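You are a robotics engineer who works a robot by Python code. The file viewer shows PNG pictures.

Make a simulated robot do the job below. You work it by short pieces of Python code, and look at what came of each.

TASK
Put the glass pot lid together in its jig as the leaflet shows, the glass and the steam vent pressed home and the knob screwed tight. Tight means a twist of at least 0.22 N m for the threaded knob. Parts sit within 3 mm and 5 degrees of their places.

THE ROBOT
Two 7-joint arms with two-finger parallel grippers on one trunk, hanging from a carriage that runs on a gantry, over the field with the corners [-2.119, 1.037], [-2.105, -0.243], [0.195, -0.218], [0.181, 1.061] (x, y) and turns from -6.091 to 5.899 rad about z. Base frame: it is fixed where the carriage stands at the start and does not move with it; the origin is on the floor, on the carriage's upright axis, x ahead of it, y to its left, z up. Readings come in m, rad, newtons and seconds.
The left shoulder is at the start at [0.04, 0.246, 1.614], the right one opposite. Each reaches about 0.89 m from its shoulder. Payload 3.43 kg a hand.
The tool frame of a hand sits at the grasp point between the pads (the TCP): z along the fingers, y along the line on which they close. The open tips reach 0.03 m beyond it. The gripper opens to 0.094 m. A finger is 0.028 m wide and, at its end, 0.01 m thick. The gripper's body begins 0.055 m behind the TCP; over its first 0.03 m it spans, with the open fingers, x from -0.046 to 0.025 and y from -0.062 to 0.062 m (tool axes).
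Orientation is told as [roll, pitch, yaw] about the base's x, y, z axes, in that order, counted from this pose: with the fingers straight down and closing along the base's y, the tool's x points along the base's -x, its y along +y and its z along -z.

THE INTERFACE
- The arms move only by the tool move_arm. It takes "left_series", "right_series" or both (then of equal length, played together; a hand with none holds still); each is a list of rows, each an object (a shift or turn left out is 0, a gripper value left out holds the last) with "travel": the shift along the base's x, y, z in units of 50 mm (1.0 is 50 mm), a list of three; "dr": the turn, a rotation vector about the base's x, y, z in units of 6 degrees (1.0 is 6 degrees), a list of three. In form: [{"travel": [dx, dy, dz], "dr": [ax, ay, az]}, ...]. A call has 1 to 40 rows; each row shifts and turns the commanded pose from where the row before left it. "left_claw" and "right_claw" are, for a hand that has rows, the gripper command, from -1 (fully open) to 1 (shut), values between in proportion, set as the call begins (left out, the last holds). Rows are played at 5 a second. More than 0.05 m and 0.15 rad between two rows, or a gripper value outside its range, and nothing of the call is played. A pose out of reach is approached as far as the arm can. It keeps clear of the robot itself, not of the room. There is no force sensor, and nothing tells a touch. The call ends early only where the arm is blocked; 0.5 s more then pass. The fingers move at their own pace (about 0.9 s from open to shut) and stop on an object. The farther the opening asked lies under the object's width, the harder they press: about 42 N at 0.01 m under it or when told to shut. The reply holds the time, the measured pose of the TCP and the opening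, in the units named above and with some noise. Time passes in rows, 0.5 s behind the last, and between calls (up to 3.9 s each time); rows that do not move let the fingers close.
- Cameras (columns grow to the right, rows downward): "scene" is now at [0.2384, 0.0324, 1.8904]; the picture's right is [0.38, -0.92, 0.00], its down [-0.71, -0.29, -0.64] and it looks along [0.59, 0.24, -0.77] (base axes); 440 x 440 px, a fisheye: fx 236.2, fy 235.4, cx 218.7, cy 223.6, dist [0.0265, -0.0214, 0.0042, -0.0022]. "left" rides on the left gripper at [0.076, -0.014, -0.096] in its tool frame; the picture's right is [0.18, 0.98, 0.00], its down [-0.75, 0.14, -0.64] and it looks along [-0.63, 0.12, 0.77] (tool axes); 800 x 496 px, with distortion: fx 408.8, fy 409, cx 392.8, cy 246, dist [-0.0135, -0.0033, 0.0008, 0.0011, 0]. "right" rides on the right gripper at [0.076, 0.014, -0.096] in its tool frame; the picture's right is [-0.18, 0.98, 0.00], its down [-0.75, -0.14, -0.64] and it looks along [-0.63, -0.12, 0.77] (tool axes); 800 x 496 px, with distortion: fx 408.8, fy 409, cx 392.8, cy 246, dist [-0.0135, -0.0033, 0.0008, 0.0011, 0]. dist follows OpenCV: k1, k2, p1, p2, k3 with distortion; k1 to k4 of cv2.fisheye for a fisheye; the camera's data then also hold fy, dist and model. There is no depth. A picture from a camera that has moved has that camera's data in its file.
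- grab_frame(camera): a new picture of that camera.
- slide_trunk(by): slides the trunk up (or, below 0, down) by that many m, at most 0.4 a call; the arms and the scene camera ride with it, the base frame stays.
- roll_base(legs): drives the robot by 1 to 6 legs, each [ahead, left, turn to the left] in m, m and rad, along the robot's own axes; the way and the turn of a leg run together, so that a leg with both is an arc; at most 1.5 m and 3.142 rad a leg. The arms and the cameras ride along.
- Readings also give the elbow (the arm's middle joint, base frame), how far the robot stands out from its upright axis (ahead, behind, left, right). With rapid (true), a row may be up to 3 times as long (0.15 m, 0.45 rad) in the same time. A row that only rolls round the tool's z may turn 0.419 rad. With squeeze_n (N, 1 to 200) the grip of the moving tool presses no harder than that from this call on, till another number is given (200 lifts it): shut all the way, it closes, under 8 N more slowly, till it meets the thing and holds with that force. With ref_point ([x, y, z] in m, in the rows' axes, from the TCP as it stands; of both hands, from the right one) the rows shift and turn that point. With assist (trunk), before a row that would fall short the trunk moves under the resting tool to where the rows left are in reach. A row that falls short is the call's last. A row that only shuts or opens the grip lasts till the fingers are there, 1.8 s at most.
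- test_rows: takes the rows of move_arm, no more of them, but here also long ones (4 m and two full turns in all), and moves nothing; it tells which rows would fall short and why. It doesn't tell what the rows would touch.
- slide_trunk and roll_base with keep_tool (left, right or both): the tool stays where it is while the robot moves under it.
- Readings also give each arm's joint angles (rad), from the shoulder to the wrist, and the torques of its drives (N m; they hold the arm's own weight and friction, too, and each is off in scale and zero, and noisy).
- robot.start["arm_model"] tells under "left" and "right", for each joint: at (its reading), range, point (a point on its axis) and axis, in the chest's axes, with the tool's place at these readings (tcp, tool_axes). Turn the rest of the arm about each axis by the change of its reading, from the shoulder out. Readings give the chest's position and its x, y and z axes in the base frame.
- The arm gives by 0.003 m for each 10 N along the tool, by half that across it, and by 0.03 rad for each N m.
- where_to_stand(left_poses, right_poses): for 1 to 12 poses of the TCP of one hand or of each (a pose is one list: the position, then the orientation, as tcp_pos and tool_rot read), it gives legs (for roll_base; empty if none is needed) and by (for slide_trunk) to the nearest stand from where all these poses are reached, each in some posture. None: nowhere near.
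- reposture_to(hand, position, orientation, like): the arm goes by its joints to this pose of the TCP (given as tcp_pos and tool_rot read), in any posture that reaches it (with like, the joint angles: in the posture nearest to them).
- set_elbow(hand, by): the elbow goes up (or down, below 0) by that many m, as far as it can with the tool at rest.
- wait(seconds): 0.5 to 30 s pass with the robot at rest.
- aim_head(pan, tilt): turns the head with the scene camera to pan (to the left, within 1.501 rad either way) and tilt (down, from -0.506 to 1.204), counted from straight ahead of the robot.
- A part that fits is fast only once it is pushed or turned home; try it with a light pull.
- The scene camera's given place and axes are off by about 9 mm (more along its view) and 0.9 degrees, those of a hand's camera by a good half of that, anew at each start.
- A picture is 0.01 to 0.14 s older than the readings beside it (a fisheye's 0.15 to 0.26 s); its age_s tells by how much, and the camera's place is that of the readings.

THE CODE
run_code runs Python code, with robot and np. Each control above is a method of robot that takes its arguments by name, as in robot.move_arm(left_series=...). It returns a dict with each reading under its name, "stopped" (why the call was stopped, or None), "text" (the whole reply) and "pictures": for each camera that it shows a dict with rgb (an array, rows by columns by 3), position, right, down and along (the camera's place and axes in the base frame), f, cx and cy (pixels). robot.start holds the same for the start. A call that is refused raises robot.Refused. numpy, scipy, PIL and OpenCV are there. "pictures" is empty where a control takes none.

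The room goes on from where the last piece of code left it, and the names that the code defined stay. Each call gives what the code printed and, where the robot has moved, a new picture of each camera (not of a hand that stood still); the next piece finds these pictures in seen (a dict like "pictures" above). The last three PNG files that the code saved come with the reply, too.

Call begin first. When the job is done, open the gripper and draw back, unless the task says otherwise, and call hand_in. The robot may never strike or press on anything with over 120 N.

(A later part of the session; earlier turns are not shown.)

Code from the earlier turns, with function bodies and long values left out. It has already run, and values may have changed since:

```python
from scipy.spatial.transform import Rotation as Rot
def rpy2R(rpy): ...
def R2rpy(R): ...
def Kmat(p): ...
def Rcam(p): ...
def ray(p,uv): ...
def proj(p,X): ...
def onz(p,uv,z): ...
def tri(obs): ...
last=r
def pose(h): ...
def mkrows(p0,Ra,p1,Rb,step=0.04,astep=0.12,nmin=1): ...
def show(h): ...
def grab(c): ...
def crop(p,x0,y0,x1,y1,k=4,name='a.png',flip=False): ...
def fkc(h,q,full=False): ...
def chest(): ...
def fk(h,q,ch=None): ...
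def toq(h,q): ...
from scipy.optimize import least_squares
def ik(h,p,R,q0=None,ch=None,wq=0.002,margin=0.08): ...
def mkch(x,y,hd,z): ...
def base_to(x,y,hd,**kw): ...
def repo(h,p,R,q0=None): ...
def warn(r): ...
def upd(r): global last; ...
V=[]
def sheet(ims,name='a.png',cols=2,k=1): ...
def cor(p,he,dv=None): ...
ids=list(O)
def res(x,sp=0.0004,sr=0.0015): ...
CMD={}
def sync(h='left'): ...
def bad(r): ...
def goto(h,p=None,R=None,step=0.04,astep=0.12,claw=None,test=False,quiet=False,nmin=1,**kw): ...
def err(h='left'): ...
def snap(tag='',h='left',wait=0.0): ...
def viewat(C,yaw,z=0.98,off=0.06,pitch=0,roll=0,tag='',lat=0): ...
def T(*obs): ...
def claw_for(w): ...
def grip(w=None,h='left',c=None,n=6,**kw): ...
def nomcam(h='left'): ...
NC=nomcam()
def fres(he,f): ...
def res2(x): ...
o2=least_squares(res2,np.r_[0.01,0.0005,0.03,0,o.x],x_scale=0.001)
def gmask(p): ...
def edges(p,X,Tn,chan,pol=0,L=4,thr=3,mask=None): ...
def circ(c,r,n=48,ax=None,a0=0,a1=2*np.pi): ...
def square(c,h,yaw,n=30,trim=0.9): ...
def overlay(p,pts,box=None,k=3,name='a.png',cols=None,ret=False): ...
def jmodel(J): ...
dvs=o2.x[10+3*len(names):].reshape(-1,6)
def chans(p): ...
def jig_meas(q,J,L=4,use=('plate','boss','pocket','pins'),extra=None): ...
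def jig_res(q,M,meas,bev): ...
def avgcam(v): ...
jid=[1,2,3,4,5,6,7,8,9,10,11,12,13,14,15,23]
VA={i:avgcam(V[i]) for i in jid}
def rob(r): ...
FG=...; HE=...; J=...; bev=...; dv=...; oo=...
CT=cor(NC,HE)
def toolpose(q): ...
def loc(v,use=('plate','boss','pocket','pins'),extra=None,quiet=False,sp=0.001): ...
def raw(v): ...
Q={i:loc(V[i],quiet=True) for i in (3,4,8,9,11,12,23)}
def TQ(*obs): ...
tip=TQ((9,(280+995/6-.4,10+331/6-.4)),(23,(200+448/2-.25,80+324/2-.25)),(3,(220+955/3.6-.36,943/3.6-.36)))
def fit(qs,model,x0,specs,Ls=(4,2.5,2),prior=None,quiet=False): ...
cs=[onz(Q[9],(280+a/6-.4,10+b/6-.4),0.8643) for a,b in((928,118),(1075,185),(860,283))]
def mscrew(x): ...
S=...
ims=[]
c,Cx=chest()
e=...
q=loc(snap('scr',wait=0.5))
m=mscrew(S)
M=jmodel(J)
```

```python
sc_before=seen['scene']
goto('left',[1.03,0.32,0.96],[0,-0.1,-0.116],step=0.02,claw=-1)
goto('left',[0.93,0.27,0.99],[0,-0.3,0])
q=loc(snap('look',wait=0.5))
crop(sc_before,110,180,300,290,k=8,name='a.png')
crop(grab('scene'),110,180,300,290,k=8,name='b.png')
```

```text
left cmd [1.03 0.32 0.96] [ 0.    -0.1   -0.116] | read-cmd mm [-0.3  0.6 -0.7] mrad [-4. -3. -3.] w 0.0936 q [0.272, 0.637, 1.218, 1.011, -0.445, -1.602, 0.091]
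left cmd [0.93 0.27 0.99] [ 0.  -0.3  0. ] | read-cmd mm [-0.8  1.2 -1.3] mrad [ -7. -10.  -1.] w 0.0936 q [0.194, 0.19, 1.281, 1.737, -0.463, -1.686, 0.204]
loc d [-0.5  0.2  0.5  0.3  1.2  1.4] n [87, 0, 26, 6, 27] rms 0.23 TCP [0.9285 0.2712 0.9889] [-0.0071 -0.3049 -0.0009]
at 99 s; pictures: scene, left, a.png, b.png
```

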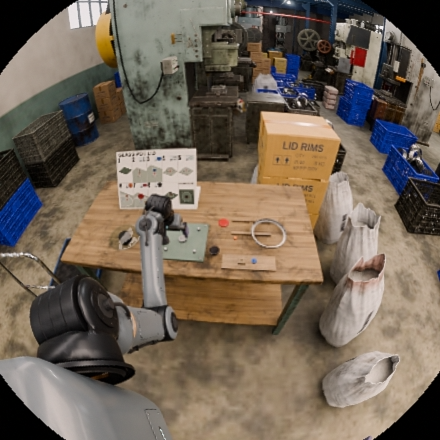

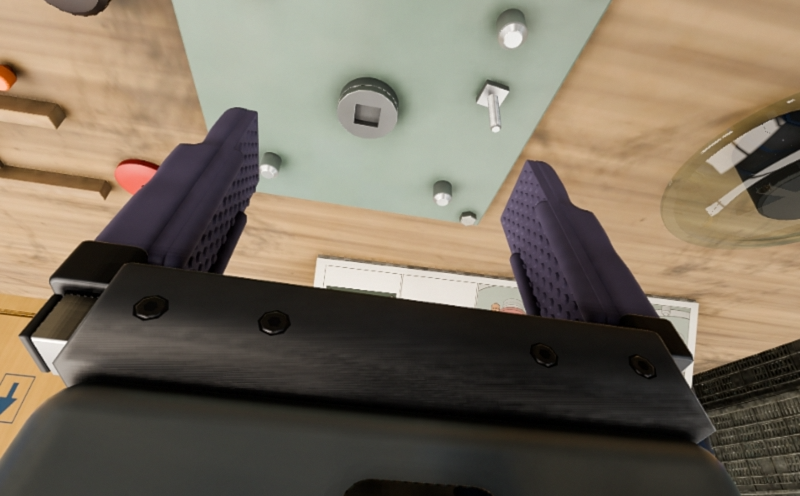

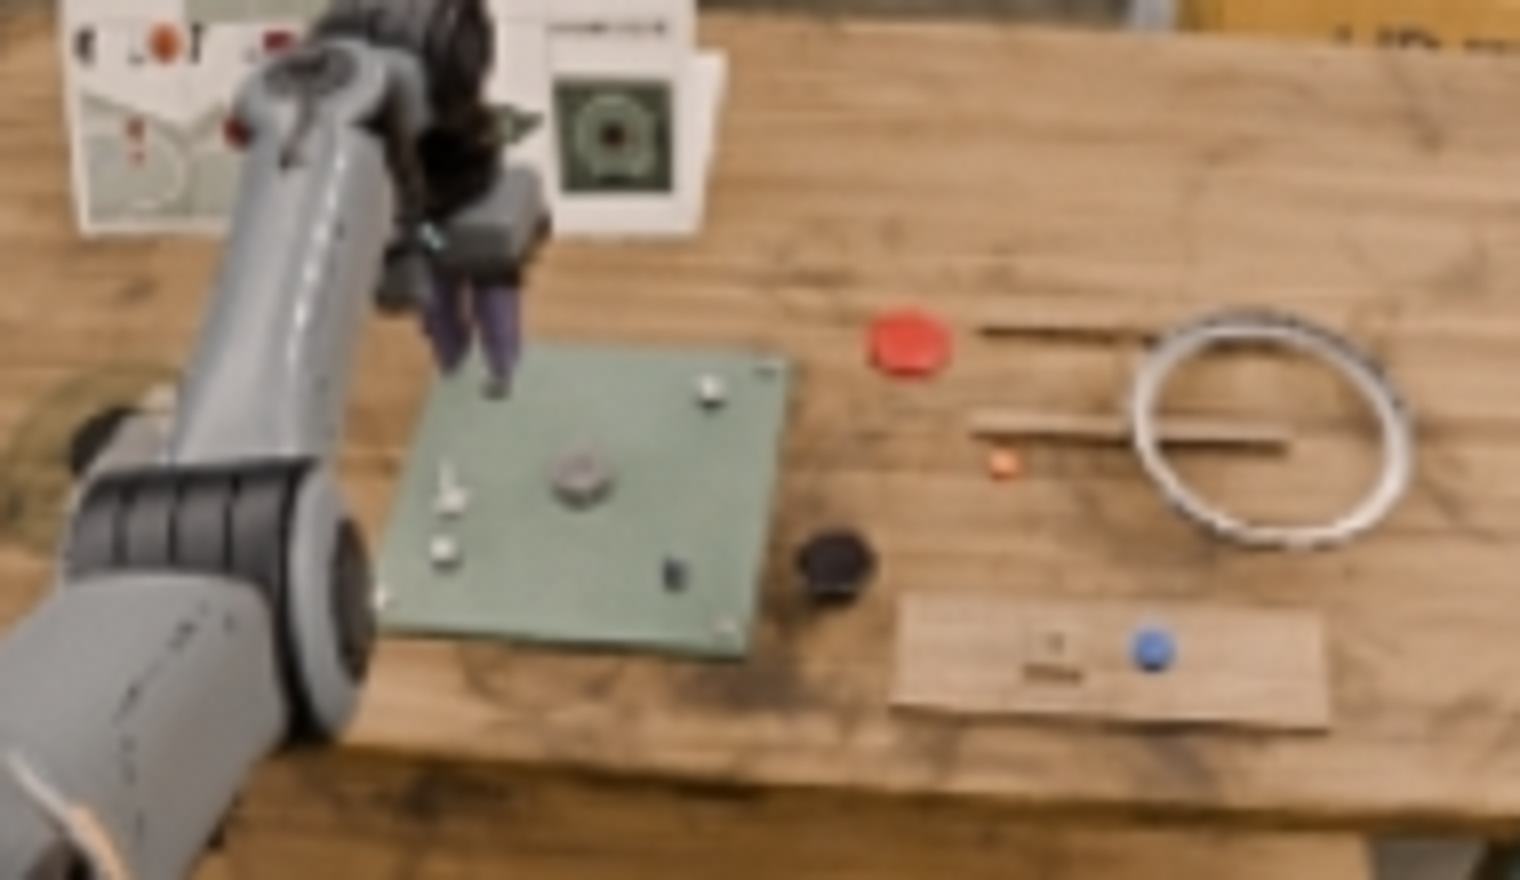

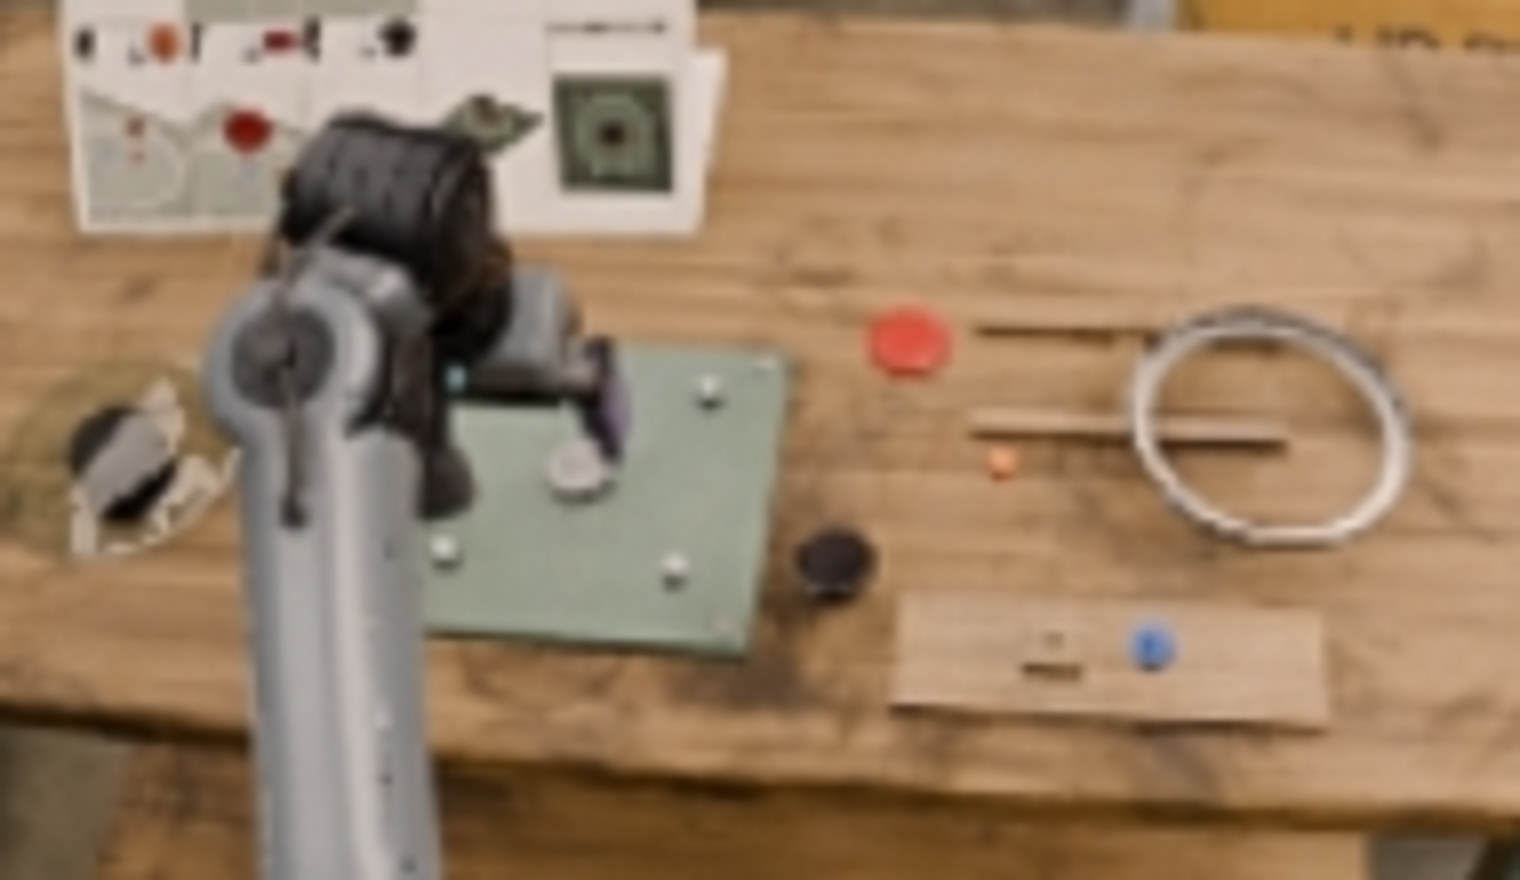

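```python
qa=q
t0=onz(qa,(496.5,128.5),0.8922); print(t0)
goto('left',[0.965,0.30,0.96],[0,-0.1,0.4])
qb=loc(snap('scr',wait=0.5))
cs=[onz(qa,uv,0.8656) for uv in((488,84),(509,90),(477,102))]; print(cs)
e=cs[2]-cs[0]; yaw0=np.arctan2(e[1],e[0]); print(yaw0)
S0=S.copy()
S=fit([qa,qb],mscrew,[t0[0],t0[1],0.8656,0.0069,yaw0,0.8922,0.0019],dict(head=('I',-1,6,None),tip=('I',-1,5,None)),Ls=(3,2,1.5))
ims=[]
for qq in (qa,qb):
    c=proj(qq,[S[0],S[1],0.875]).astype(int); m=mscrew(S); c[1]=max(c[1],45)
    ims.append(overlay(qq,[m['head'][0],m['tip'][0]],(c[0]-45,c[1]-45,c[0]+45,c[1]+45),k=7,ret=True))
sheet(ims,cols=2)
```

```text
[0.9653 0.3288 0.8922]
left cmd [0.965 0.3   0.96 ] [-0.  -0.1  0.4] | read-cmd mm [-1.6  0.4 -2.6] mrad [-4. -5.  2.] w 0.0936 q [0.18, 0.403, 1.185, 1.396, -0.246, -1.74, 0.483]
loc d [-0.6  0.1  1.   0.6 -0.   0.4] n [81, 0, 34, 6, 32] rms 0.29 TCP [0.9631 0.2998 0.9586] [-0.0052 -0.1046  0.402 ]
[array([0.9583, 0.323 , 0.8656]), array([0.9593, 0.3357, 0.8656]), array([0.971 , 0.3213, 0.8656])]
-0.1347927374257574
fit [ 0.9656  0.3282  0.8658  0.0069 -0.1241  0.8924  0.0019] sd [ 0.13  0.1   0.26  0.04 10.32  0.22  0.04] n 77 rms 0.39
at 100 s; pictures: scene, left, a.png
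```

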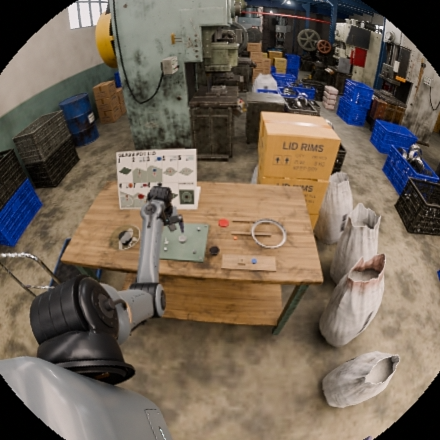

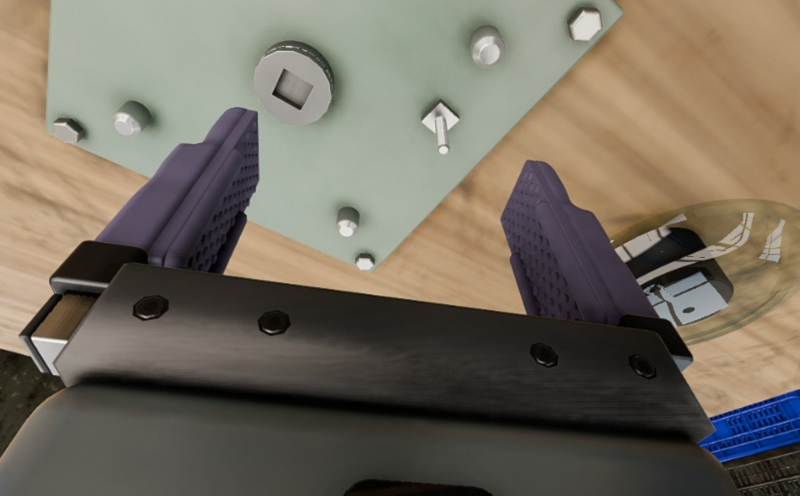

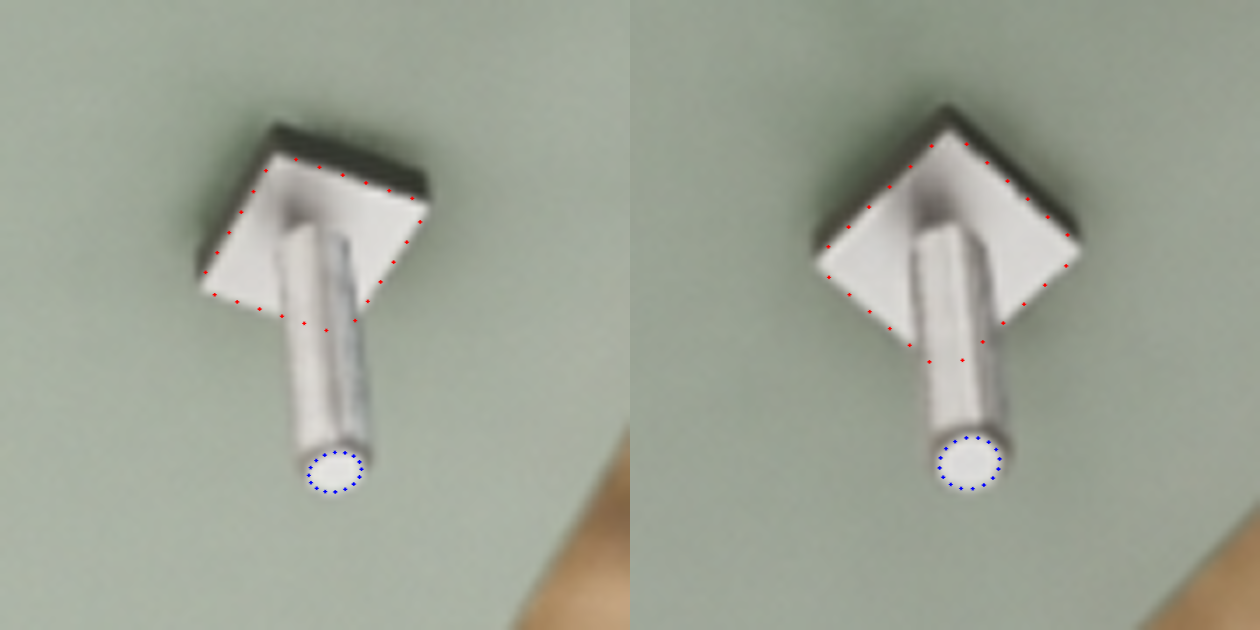

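```python
OFF={'p':np.zeros(3),'r':np.zeros(3)}   # commanded minus true
def go(p,R,**kw):
    R=np.array(R,float); R=rpy2R(R) if R.ndim==1 else R
    return goto('left',np.array(p)+OFF['p'],Rot.from_rotvec(OFF['r']).as_matrix()@R,**kw)
def learn(q):
    OFF['p']=q['cmd'][0]-q['T'][0]; OFF['r']=Rot.from_matrix(q['cmd'][1]@q['T'][1].T).as_rotvec()
def look(tag='',wait=0.5,**kw):
    q=loc(snap(tag,wait=wait),**kw); learn(q); return q
def intool(q,X): return (np.array(X)-q['T'][0])@q['T'][1]
learn(qb)
ys=-0.12; G=np.array([S[0]+0.007*np.cos(ys),S[1]+0.007*np.sin(ys),0.906])
go(G+[0,0,0.026],[0,0,ys],claw=claw_for(0.02),step=0.02)
q=look(); print(intool(q,[S[0],S[1],0.88]))
S1=fit([q],mscrew,S,dict(head=('I',-1,6,None),tip=('I',-1,5,None)),Ls=(3,2),prior=[.002,.002,1e-5,1e-4,.05,1e-5,1e-4])
m=mscrew(S); overlay(q,[m['head'][0],m['tip'][0]],(300,50,500,220),k=5)
if np.linalg.norm(S1[:2]-S[:2])<0.001:
    go(G+[0,0,0.0],[0,0,ys],step=0.008)
    q=look(); print(intool(q,[S[0],S[1],0.88])); overlay(q,[m['head'][0],m['tip'][0]],(300,50,500,220),k=5,name='b.png')
```

```text
left cmd [0.9744 0.3276 0.9334] [ 0.0022  0.0066 -0.1215] | read-cmd mm [-1.2  0.  -0.6] mrad [-2. -2.  0.] w 0.0197 q [0.215, 0.515, 1.283, 1.152, -0.475, -1.723, 0.084]
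loc d [-0.4 -0.1 -0.1 -0.6 -0.1 -0.6] n [27, 0, 48, 12, 13] rms 0.25 TCP [0.9721 0.3276 0.9322] [ 0.0004  0.0036 -0.1203]
[ 0.0064 -0.0002  0.0522]
fit [ 0.9654  0.3282  0.8658  0.0069 -0.1196  0.8924  0.0019] sd [ 0.07  0.05  0.01  0.04 10.78  0.01  0.1 ] n 29 rms 0.55
left cmd [0.9748 0.3273 0.9072] [ 0.0018  0.003  -0.1211] | read-cmd mm [-0.2  1.4 -1. ] mrad [-1.  1.  2.] w 0.0197 q [0.19, 0.527, 1.26, 1.072, -0.454, -1.639, 0.087]
loc d [-0.8 -0.1 -0.5 -0.6  0.1 -0.7] n [21, 0, 47, 12, 12] rms 0.30 TCP [0.9736 0.3287 0.9055] [ 0.0001  0.0049 -0.1202]
[ 0.0078 -0.0015  0.0256]
at 104 s; pictures: scene, left, a.png, b.png
```

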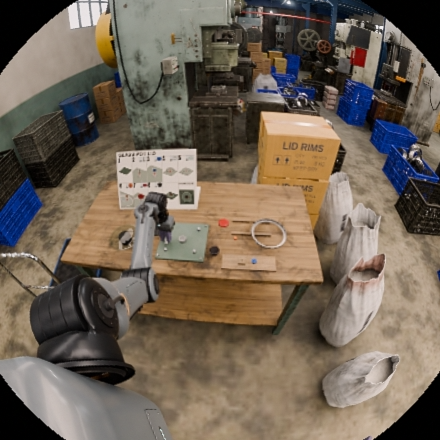

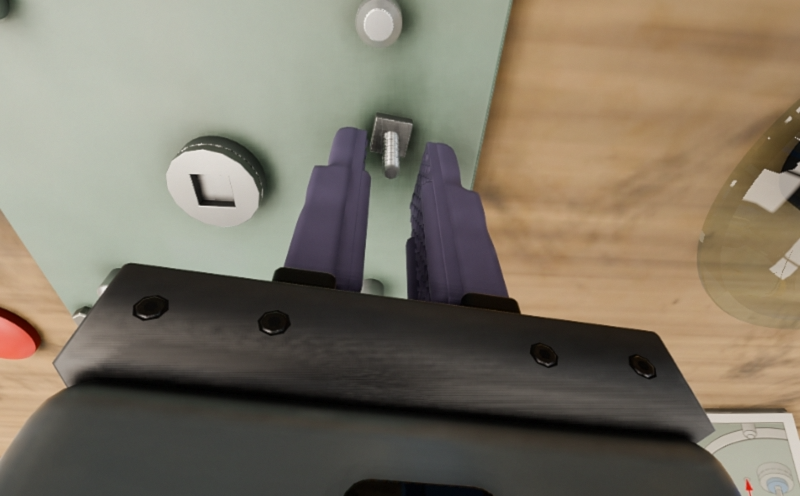

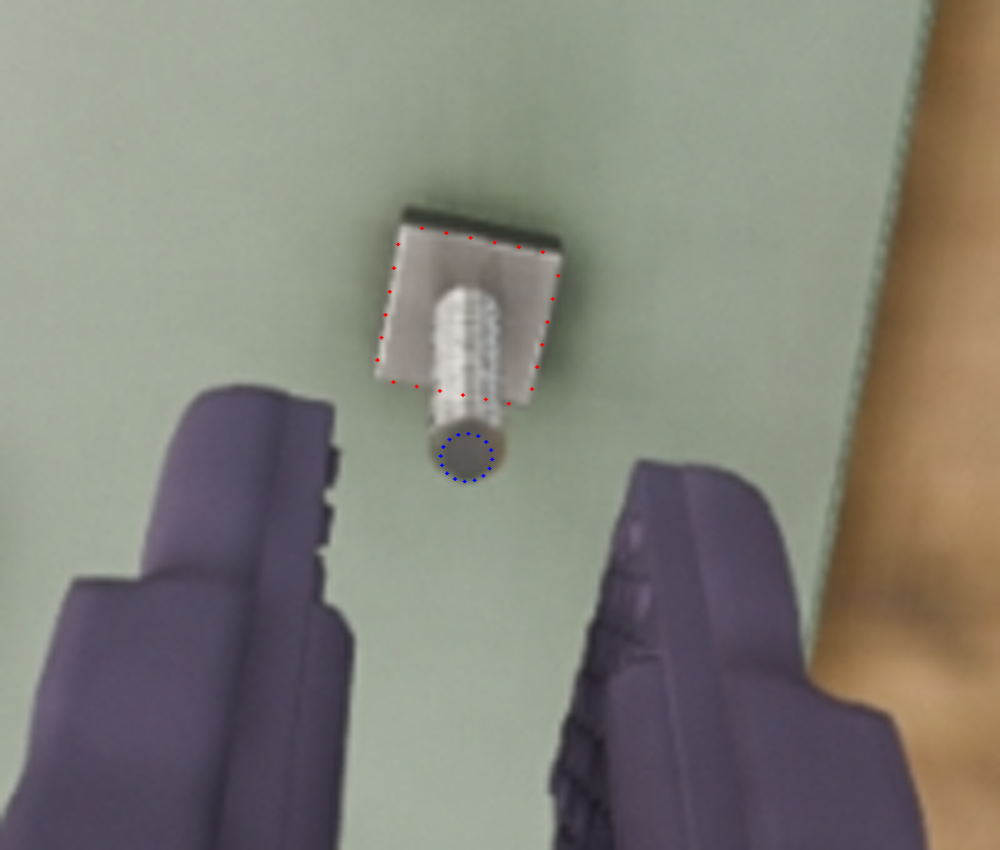

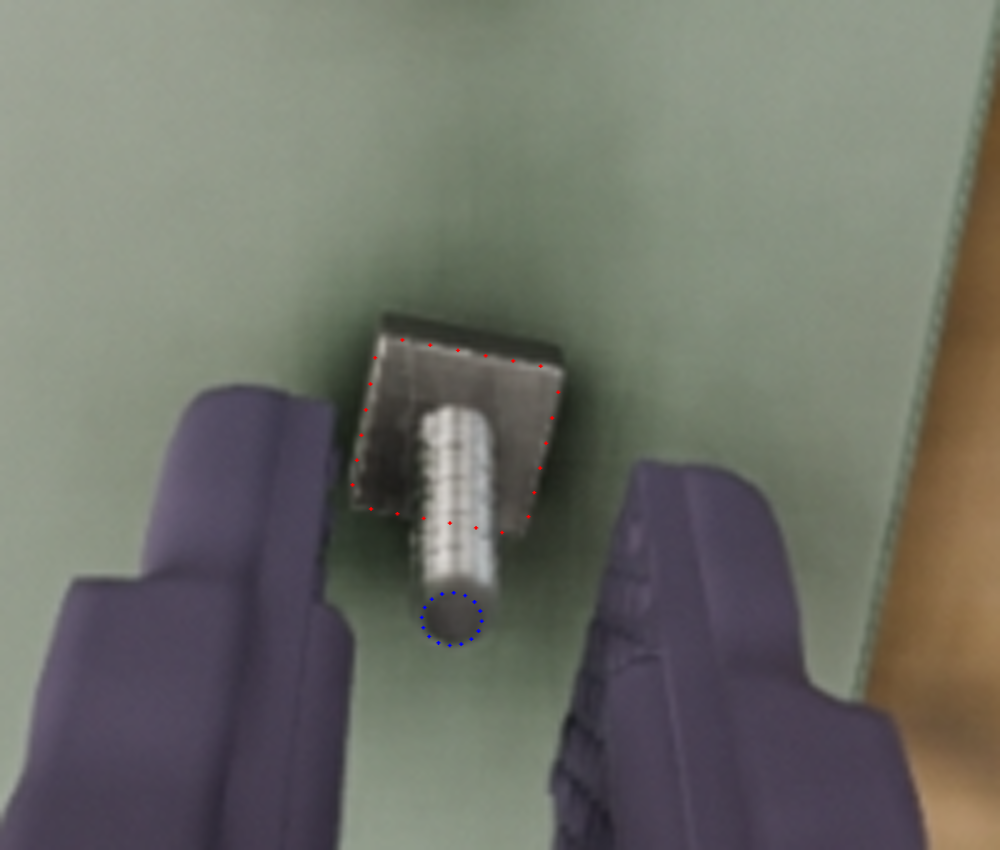

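```python
def servo(p,R,tol=0.00025,n=5,step=0.008,**kw):
    R=np.array(R,float); R=rpy2R(R) if R.ndim==1 else R
    for i in range(n):
        go(p,R,step=step,quiet=True); q=look(quiet=True,**kw)
        e=q['T'][0]-p; er=Rot.from_matrix(q['T'][1]@R.T).as_rotvec()
        print(' servo err mm',(e*1000).round(2),'mrad',(er*1000).round(1))
        if np.abs(e[:2]).max()<tol and abs(e[2])<2*tol: break
    return q
q=servo(G,[0,0,ys])
print(intool(q,[S[0],S[1],0.88]))
qpre=q
grip(0.009,n=4); grip(c=1,n=8,squeeze_n=20)
q=look()
overlay(q,[m['head'][0],m['tip'][0]],(300,50,500,220),k=5)
```

```text
servo err mm [-0.19  0.11  0.6 ] mrad [-4.  -3.5 -0.9]
 servo err mm [-0.19  0.16  0.62] mrad [-4.1 -3.5 -0.9]
 servo err mm [-0.88 -0.13 -0.38] mrad [ 4.3  6.3 -1.1]
 servo err mm [ 0.31 -0.52  0.08] mrad [ 5.1 -2.6 -0.5]
 servo err mm [ 0.34 -0.36  0.02] mrad [-3.7 -3.8 -1.1]
[0.0075 0.0004 0.026 ]
width 0.0096
width 0.0041
loc d [-1.3 -0.1 -0.1 -1.   0.3 -0.4] n [27, 0, 47, 12, 12] rms 0.31 TCP [0.9729 0.327  0.9059] [-0.0033 -0.0043 -0.1213]
at 113 s; pictures: scene, left, a.png
```

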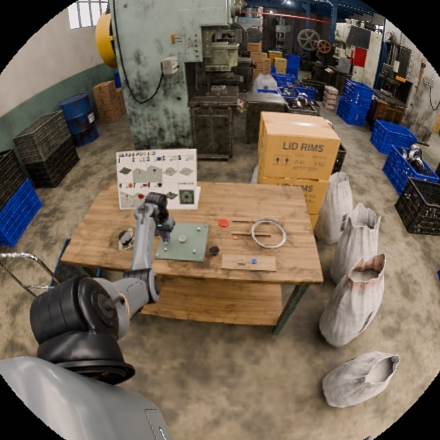

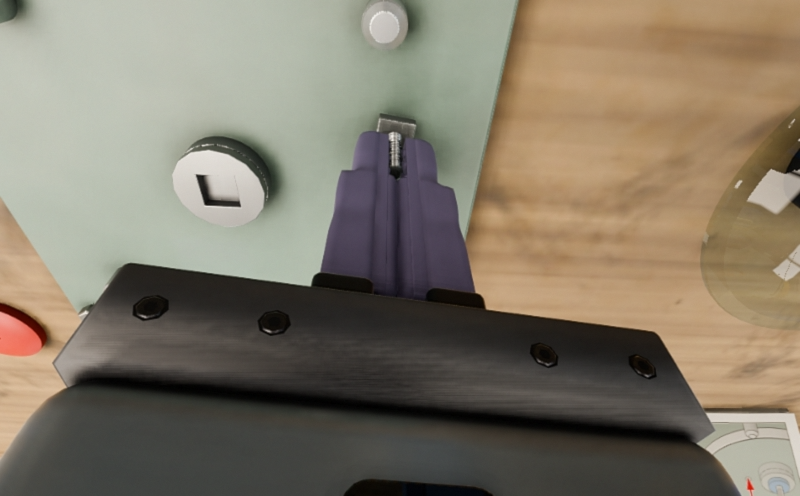

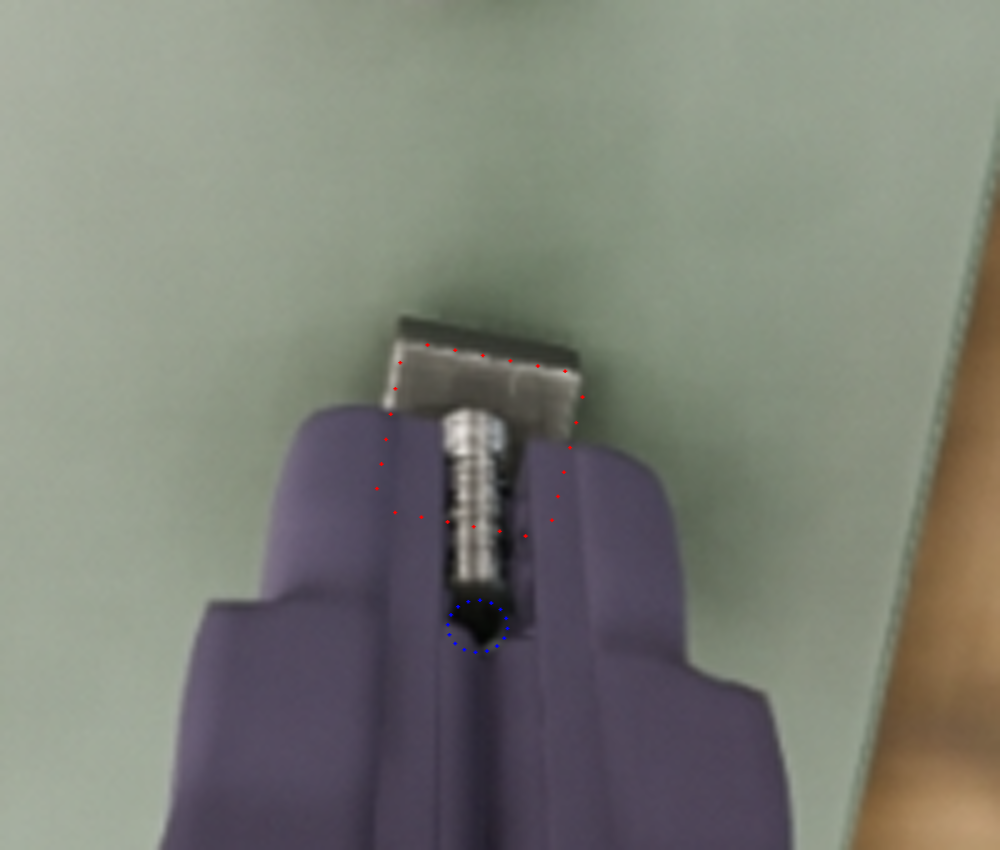

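```python
H0=intool(q,[S[0],S[1],0.8657]); print('H0',H0)
qg=q
go(G+[0,0,0.022],[0,0,ys],step=0.008)
JC=np.array([J[0],J[1]]); yj=J[3]
Rj=rpy2R([0,0,yj])
Pt=np.array([J[0],J[1],0.8725+0.005+0.008])-Rj@H0
go(Pt+[0,0,0.003],Rj,step=0.02)
q=look(use=('plate','pins','boss'))
def held_sq(q,H,dyaw=0,h=0.0069,dz=0):
    t,R=q['T']; X,(a,b)=square([H[0],H[1],H[2]+dz],h,dyaw,8,0.9); return X@R.T+t,(a@R.T,b@R.T)
M=jmodel(J)
overlay(q,[held_sq(q,H0)[0],held_sq(q,H0,dz=0.005)[0],M['pocket'][0],M['boss'][0]],(340,60,460,180),k=9)
```

```text
H0 [0.0076 0.0004 0.0402]
left cmd [0.9743 0.3267 0.9289] [ 0.0034  0.0056 -0.1162] | read-cmd mm [-0.8  0.2 -0.4] mrad [-10.  -2.  -3.] w 0.0041 q [0.213, 0.515, 1.285, 1.14, -0.468, -1.709, 0.079]
left cmd [0.9988 0.2589 0.9296] [0.0041 0.0051 0.0175] | read-cmd mm [-1.4  1.7 -0.9] mrad [-2. -4. -2.] w 0.0041 q [0.293, 0.534, 1.091, 1.066, -0.337, -1.674, 0.244]
loc d [-0.3  0.4  0.2 -0.1  0.3 -0.4] n [53, 0, 31, 22] rms 0.28 TCP [0.9969 0.2604 0.9289] [0.0017 0.0011 0.0144]
at 116 s; pictures: scene, left, a.png
```

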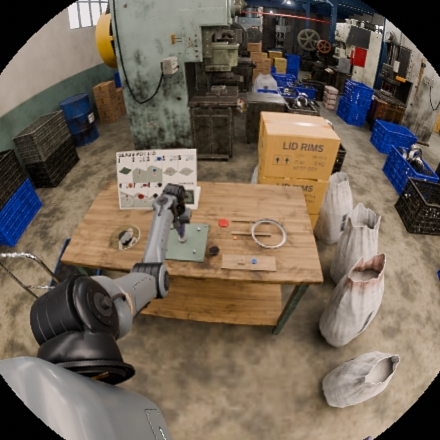

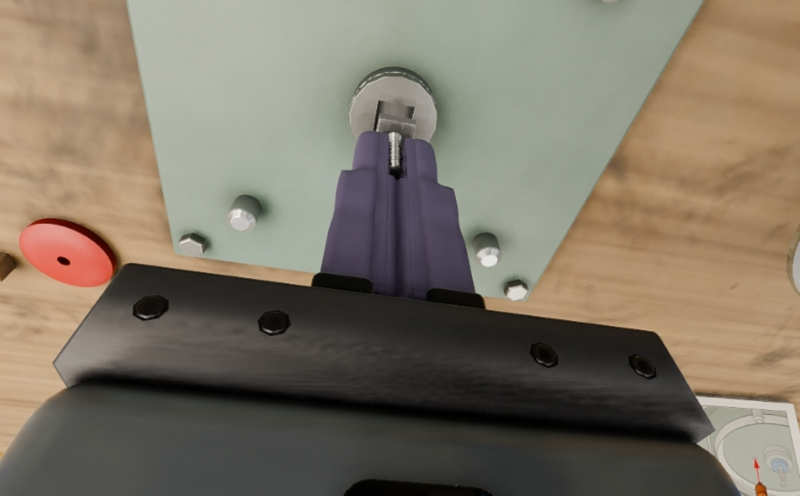

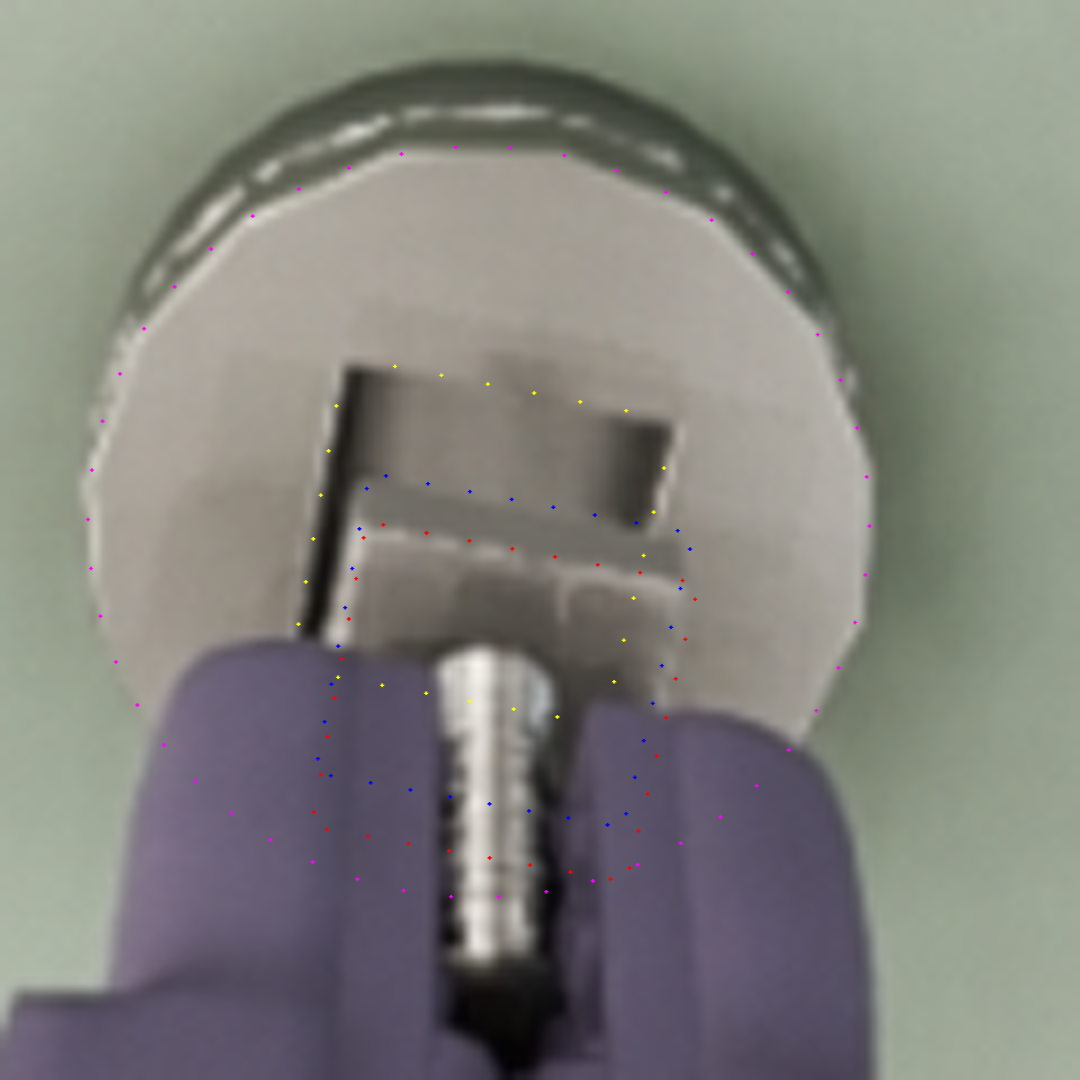

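```python
def shift(d,step=0.004,**kw):
    return goto('left',CMD['left'][0]+np.array(d),CMD['left'][1],step=step,quiet=True,**kw)
def heldw(q,H): return q['T'][0]+q['T'][1]@H
def servoH(H,target,tol=0.0002,n=6,q=None,gain=0.85,**kw):
    target=np.array(target)
    if q is None: q=look(quiet=True,**kw)
    for i in range(n):
        e=heldw(q,H)-target
        print(' held err mm',(e*1000).round(2),'rpy',R2rpy(q['T'][1]))
        if np.abs(e[:2]).max()<tol and abs(e[2])<0.0006: break
        if i==n-1: break
        shift(-e*(1 if np.linalg.norm(e)>0.002 else gain)); q=look(quiet=True,**kw)
    return q
U=dict(use=('plate','pins','boss'))
H=np.array([0.0076,0.0,0.0402]); Hb=H+[0,0,0.005]
q=servoH(Hb,[J[0],J[1],0.8745],q=q,**U)
overlay(q,[held_sq(q,H)[0],held_sq(q,H,dz=0.005)[0],M['pocket'][0],M['boss'][0]],(340,60,460,180),k=9)
print(last['left_joint torques'])
```

```text
held err mm [-0.19  0.48  9.23] rpy [0.0017 0.0011 0.0144]
 held err mm [ 0.51 -0.95 -0.74] rpy [0.0015 0.0014 0.0145]
 held err mm [0.37 0.06 0.14] rpy [0.0016 0.0014 0.0143]
 held err mm [-0.7  -0.08 -0.02] rpy [0.0017 0.0017 0.0141]
 held err mm [-0.6  -0.04  0.1 ] rpy [0.0017 0.0013 0.014 ]
 held err mm [0.48 0.07 0.13] rpy [0.0015 0.0013 0.0143]
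[9.17, 17.41, 0.23, 8.06, -0.07, -0.07, -0.11]
at 121 s; pictures: scene, left, a.png
```

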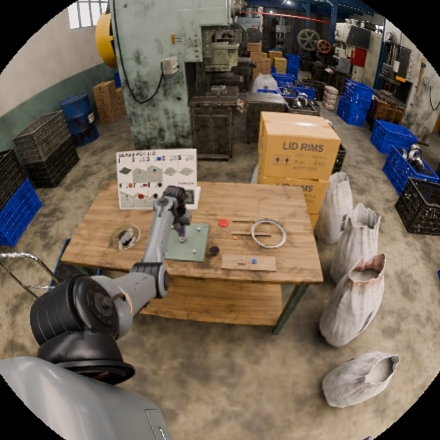

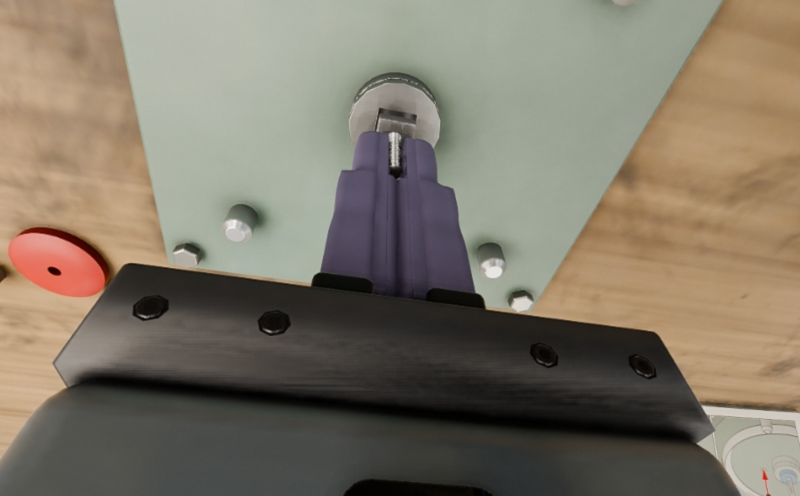

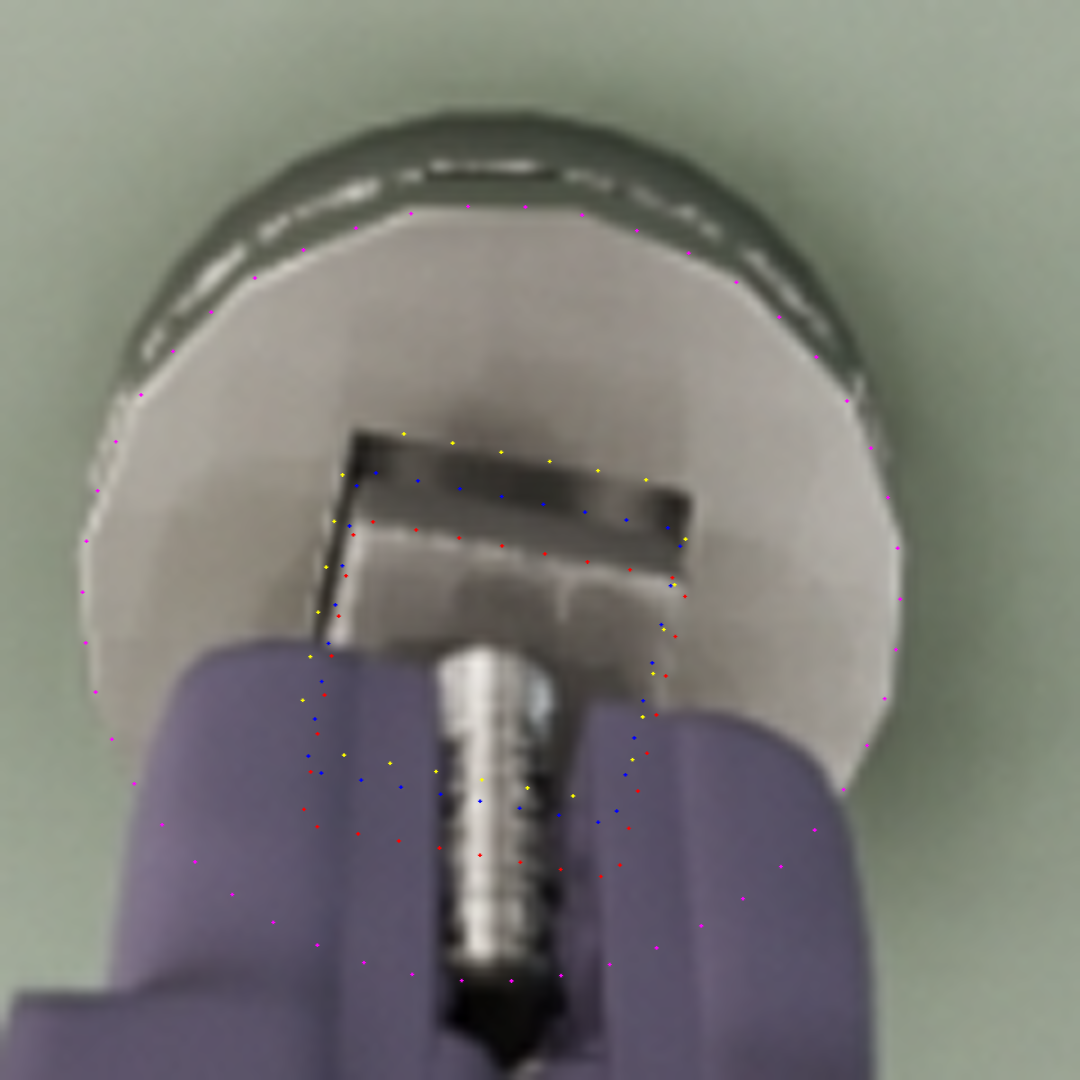

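```python
def hop(d,up=0.003,**kw):
    d=np.array(d,float)
    rows=[dict(travel=((d*[1,1,0]+[0,0,up+max(d[2],0)])/0.05).tolist(),dr=[0,0,0]),dict(travel=[0,0,0],dr=[0,0,0]),dict(travel=[0,0,(-up+min(d[2],0))/0.05],dr=[0,0,0])]
    r=upd(robot.move_arm(left_series=rows,**kw)); CMD['left']=(CMD['left'][0]+d,CMD['left'][1])
    if bad(r): sync(); raise RuntimeError('short')
def servoH(H,target,tol=0.00015,n=5,q=None,gain=0.9,up=0.003,**kw):
    target=np.array(target)
    if q is None: q=look(quiet=True,**kw)
    for i in range(n):
        e=heldw(q,H)-target
        print(' held err mm',(e*1000).round(2),'rpy',R2rpy(q['T'][1]))
        if np.abs(e[:2]).max()<tol and abs(e[2])<0.0006: break
        if i==n-1: break
        hop(-e*gain,up); q=look(quiet=True,**kw)
    return q
q=servoH(Hb,[J[0],J[1],0.8745],q=q,tol=0.0001,**U)
```

```text
held err mm [0.48 0.07 0.13] rpy [0.0015 0.0013 0.0143]
 held err mm [ 0.41 -0.61  0.19] rpy [0.0015 0.0014 0.0145]
 held err mm [0.1  0.5  0.61] rpy [0.0014 0.0012 0.014 ]
 held err mm [ 0.18 -0.72  0.16] rpy [0.0016 0.0013 0.0142]
 held err mm [-0.96  0.33  0.04] rpy [0.0012 0.0012 0.0139]
at 127 s; pictures: scene
```

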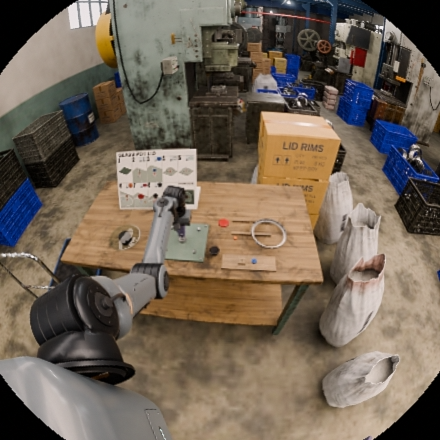

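```python
tg=np.array([J[0],J[1],0.8745])
def rep(lbl):
    q=look(quiet=True,**U); print(lbl,((heldw(q,Hb)-tg)*1000).round(2),'cmd',((q['cmd'][0]+q['cmd'][1]@Hb-tg)*1000).round(2),'read',((q['tcp'][0]-q['cmd'][0])*1000).round(1),last['left_joint angles'],last['chest position']); return q
rep('still'); rep('still')
for i in range(3): hop([0,0,0]); rep('hop3')
for i in range(3): hop([0,0,0],0.008); rep('hop8')
for i in range(4): shift([0.0002,0,0]); q=rep('x+.2')
```

```text
still [-0.9   0.34  0.1 ] cmd [1.   0.12 0.11] read [-1.4  0.2 -0.6] [0.286, 0.534, 1.087, 1.047, -0.33, -1.649, 0.241] [0.187, 0.1468, 1.3764]
still [-0.9   0.34  0.12] cmd [1.   0.12 0.11] read [-1.4  0.2 -0.5] [0.286, 0.534, 1.087, 1.047, -0.33, -1.649, 0.241] [0.187, 0.1468, 1.3764]
hop3 [-0.96  0.36  0.06] cmd [1.   0.12 0.11] read [-1.5  0.2 -0.6] [0.286, 0.534, 1.087, 1.047, -0.328, -1.649, 0.241] [0.187, 0.1468, 1.3764]
hop3 [-0.5   0.37 -0.46] cmd [1.   0.12 0.11] read [-1.5 -0.2 -0.3] [0.286, 0.536, 1.086, 1.042, -0.328, -1.648, 0.241] [0.187, 0.1468, 1.3764]
hop3 [-0.54  0.5   0.06] cmd [1.   0.12 0.11] read [-0.9  0.7  0.5] [0.286, 0.534, 1.086, 1.044, -0.328, -1.649, 0.239] [0.187, 0.1468, 1.3764]
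hop8 [-0.55  0.53 -0.94] cmd [1.   0.12 0.11] read [-1.9  0.5 -0.4] [0.286, 0.534, 1.086, 1.042, -0.325, -1.646, 0.237] [0.187, 0.1468, 1.3764]
hop8 [ 0.26  0.71 -0.51] cmd [1.   0.12 0.11] read [-1.2  1.5 -0.9] [0.288, 0.538, 1.084, 1.038, -0.323, -1.646, 0.236] [0.187, 0.1468, 1.3764]
hop8 [ 0.17  0.49 -1.01] cmd [1.   0.12 0.11] read [-0.   0.4 -1.5] [0.288, 0.538, 1.084, 1.037, -0.321, -1.644, 0.236] [0.187, 0.1468, 1.3764]
x+.2 [ 0.16  0.48 -1.  ] cmd [1.2  0.12 0.11] read [-0.2  0.4 -1.5] [0.288, 0.538, 1.084, 1.037, -0.321, -1.644, 0.236] [0.187, 0.1468, 1.3764]
x+.2 [ 0.16  0.49 -0.99] cmd [1.4  0.12 0.11] read [-0.4  0.4 -1.5] [0.288, 0.538, 1.084, 1.037, -0.321, -1.644, 0.236] [0.187, 0.1468, 1.3764]
x+.2 [ 0.16  0.49 -0.97] cmd [1.6  0.12 0.11] read [-0.6  0.4 -1.5] [0.288, 0.538, 1.084, 1.037, -0.321, -1.644, 0.236] [0.187, 0.1468, 1.3764]
x+.2 [ 0.17  0.49 -1.  ] cmd [1.8  0.12 0.11] read [-0.8  0.4 -1.5] [0.288, 0.538, 1.084, 1.037, -0.321, -1.644, 0.236] [0.187, 0.1468, 1.3764]
at 139 s; pictures: scene
```

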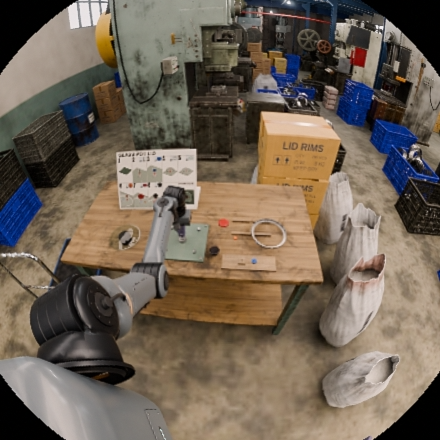

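```python
qs=[loc(v,quiet=True,**U) for v in V[-24:]]
for q_ in qs: print((q_['cmd'][0]*1000).round(2),(q_['T'][0]*1000).round(2),np.degrees(R2rpy(q_['cmd'][1])).round(2),np.degrees(R2rpy(q_['T'][1])).round(2))
```

```text
[974.68 326.35 906.79] [972.88 327.02 906.02] [ 0.01  0.07 -6.73] [-0.18 -0.24 -6.94]
[974.68 326.35 906.79] [972.89 327.02 905.91] [ 0.01  0.07 -6.73] [-0.19 -0.25 -6.95]
[998.82 258.92 929.56] [996.92 260.43 928.92] [0.24 0.29 1.  ] [0.1  0.06 0.82]
[999.01 258.44 920.32] [997.63 259.01 918.95] [0.24 0.29 1.  ] [0.09 0.08 0.83]
[998.58 259.24 920.96] [997.5  260.01 919.83] [0.24 0.29 1.  ] [0.09 0.08 0.82]
[998.26 259.2  920.84] [996.44 259.87 919.67] [0.24 0.29 1.  ] [0.1  0.1  0.81]
[998.85 259.26 920.85] [996.52 259.9  919.79] [0.24 0.29 1.  ] [0.1  0.07 0.8 ]
[999.36 259.3  920.77] [997.6  260.03 919.82] [0.24 0.29 1.  ] [0.09 0.08 0.82]
[998.93 259.24 920.65] [997.54 259.34 919.88] [0.24 0.29 1.  ] [0.09 0.08 0.83]
[998.55 259.79 920.47] [997.22 260.46 920.3 ] [0.24 0.29 1.  ] [0.08 0.07 0.8 ]
[998.46 259.34 919.92] [997.3  259.24 919.85] [0.24 0.29 1.  ] [0.09 0.07 0.81]
[998.3  259.99 919.77] [996.16 260.29 919.73] [0.24 0.29 1.  ] [0.07 0.07 0.79]
[998.3  259.99 919.77] [996.21 260.31 919.8 ] [0.24 0.29 1.  ] [0.07 0.06 0.8 ]
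[998.3  259.99 919.77] [996.21 260.31 919.81] [0.24 0.29 1.  ] [0.07 0.06 0.81]
[998.3  259.99 919.77] [996.14 260.33 919.75] [0.24 0.29 1.  ] [0.07 0.05 0.81]
[998.3  259.99 919.77] [996.61 260.34 919.23] [0.24 0.29 1.  ] [0.08 0.06 0.81]
[998.3  259.99 919.77] [996.57 260.47 919.75] [0.24 0.29 1.  ] [0.07 0.06 0.8 ]
[998.3  259.99 919.77] [996.57 260.49 918.75] [0.24 0.29 1.  ] [0.08 0.07 0.82]
[998.3  259.99 919.77] [997.39 260.68 919.18] [0.24 0.29 1.  ] [0.08 0.07 0.82]
[998.3  259.99 919.77] [997.29 260.45 918.68] [0.24 0.29 1.  ] [0.08 0.08 0.81]
[998.5  259.99 919.77] [997.29 260.44 918.69] [0.24 0.29 1.  ] [0.08 0.08 0.83]
[998.7  259.99 919.77] [997.28 260.45 918.7 ] [0.24 0.29 1.  ] [0.08 0.08 0.82]
[998.9  259.99 919.77] [997.29 260.45 918.72] [0.24 0.29 1.  ] [0.08 0.08 0.82]
[999.1  259.99 919.77] [997.29 260.45 918.69] [0.24 0.29 1.  ] [0.08 0.08 0.82]
at 139 s; pictures: none, as the robot has not moved
```

```python
def rep(lbl):
    q=look(quiet=True,**U); print(lbl,((heldw(q,Hb)-tg)*1000).round(2),'true-cmd',((q['T'][0]-q['cmd'][0])*1000).round(2),np.degrees(R2rpy(q['T'][1])).round(2)); return q
for i in range(5): shift([0,0,0.00115]); q=rep('up')
for i in range(5): shift([0,0,-0.00115]); q=rep('down')
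```

```text
up [ 0.17  0.44 -0.07] true-cmd [-1.82  0.42 -1.3 ] [0.07 0.06 0.81]
up [0.16 0.37 1.85] true-cmd [-1.82  0.35 -0.54] [0.07 0.07 0.81]
up [0.12 0.29 2.78] true-cmd [-1.86  0.26 -0.76] [0.09 0.08 0.81]
up [0.07 0.23 3.65] true-cmd [-1.9   0.19 -1.03] [0.1  0.08 0.81]
up [0.05 0.16 4.58] true-cmd [-1.93  0.11 -1.26] [0.11 0.08 0.83]
down [ 0.17 -0.86  3.52] true-cmd [-1.81 -0.89 -1.16] [0.08 0.07 0.83]
down [ 1.19 -0.78  2.49] true-cmd [-0.8  -0.82 -1.04] [0.1  0.06 0.84]
down [ 1.13 -0.76  1.42] true-cmd [-0.83 -0.81 -0.97] [0.11 0.09 0.82]
down [ 0.07 -0.85  0.29] true-cmd [-1.89 -0.88 -0.94] [0.1  0.09 0.84]
down [ 0.03  0.24 -0.71] true-cmd [-1.93  0.21 -0.8 ] [0.09 0.1  0.83]
at 149 s; pictures: scene
```

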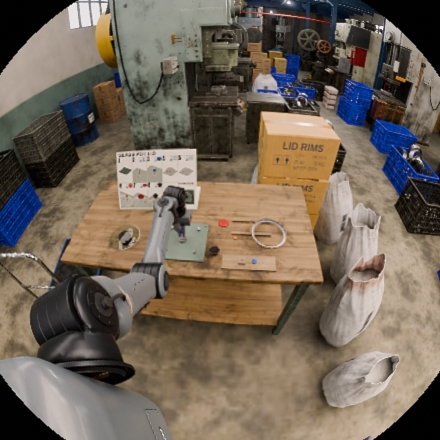

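```python
c=CMD['left'][0]
shift([0.99875-c[0],0.26025-c[1],0]); q=rep('mid')
for i in range(6):
    shift([0,0,-0.001]); q=rep('down'); print('   ',last['left_joint torques'])
    if abs((q['T'][0]-q['cmd'][0])[2]+0.001)>0.0012: break
overlay(q,[held_sq(q,H)[0],M['pocket'][0],M['boss'][0]],(340,60,460,180),k=9)
```

```text
mid [ 0.01  0.15 -0.73] true-cmd [-1.6  -0.15 -0.82] [0.09 0.1  0.83]
down [ 0.01  0.21 -1.81] true-cmd [-1.61 -0.07 -0.89] [0.07 0.08 0.82]
    [9.37, 17.82, 0.14, 8.06, -0.08, -0.06, -0.07]
down [ 0.02  0.27 -2.84] true-cmd [-1.62 -0.04 -0.92] [0.1  0.06 0.81]
    [9.33, 17.75, 0.16, 8.06, -0.07, -0.07, -0.07]
down [ 0.02  0.3  -3.87] true-cmd [-1.61 -0.   -0.95] [0.1  0.07 0.84]
    [9.31, 17.86, 0.24, 8.04, -0.09, -0.08, -0.09]
down [-0.01  0.41 -4.91] true-cmd [-1.64  0.24 -0.99] [-0.06  0.06  0.85]
    [8.49, 18.14, 0.6, 8.06, 0.03, -0.16, -0.11]
down [-0.09  0.4  -6.04] true-cmd [-1.72  0.13 -1.12] [0.06 0.07 0.83]
    [9.19, 17.7, 0.35, 8.18, -0.06, -0.08, -0.11]
down [ 0.08  0.36 -6.7 ] true-cmd [-1.54  0.06 -0.79] [0.09 0.08 0.82]
    [9.02, 16.94, 0.29, 7.84, -0.07, -0.05, -0.09]
at 156 s; pictures: scene, left, a.png
```

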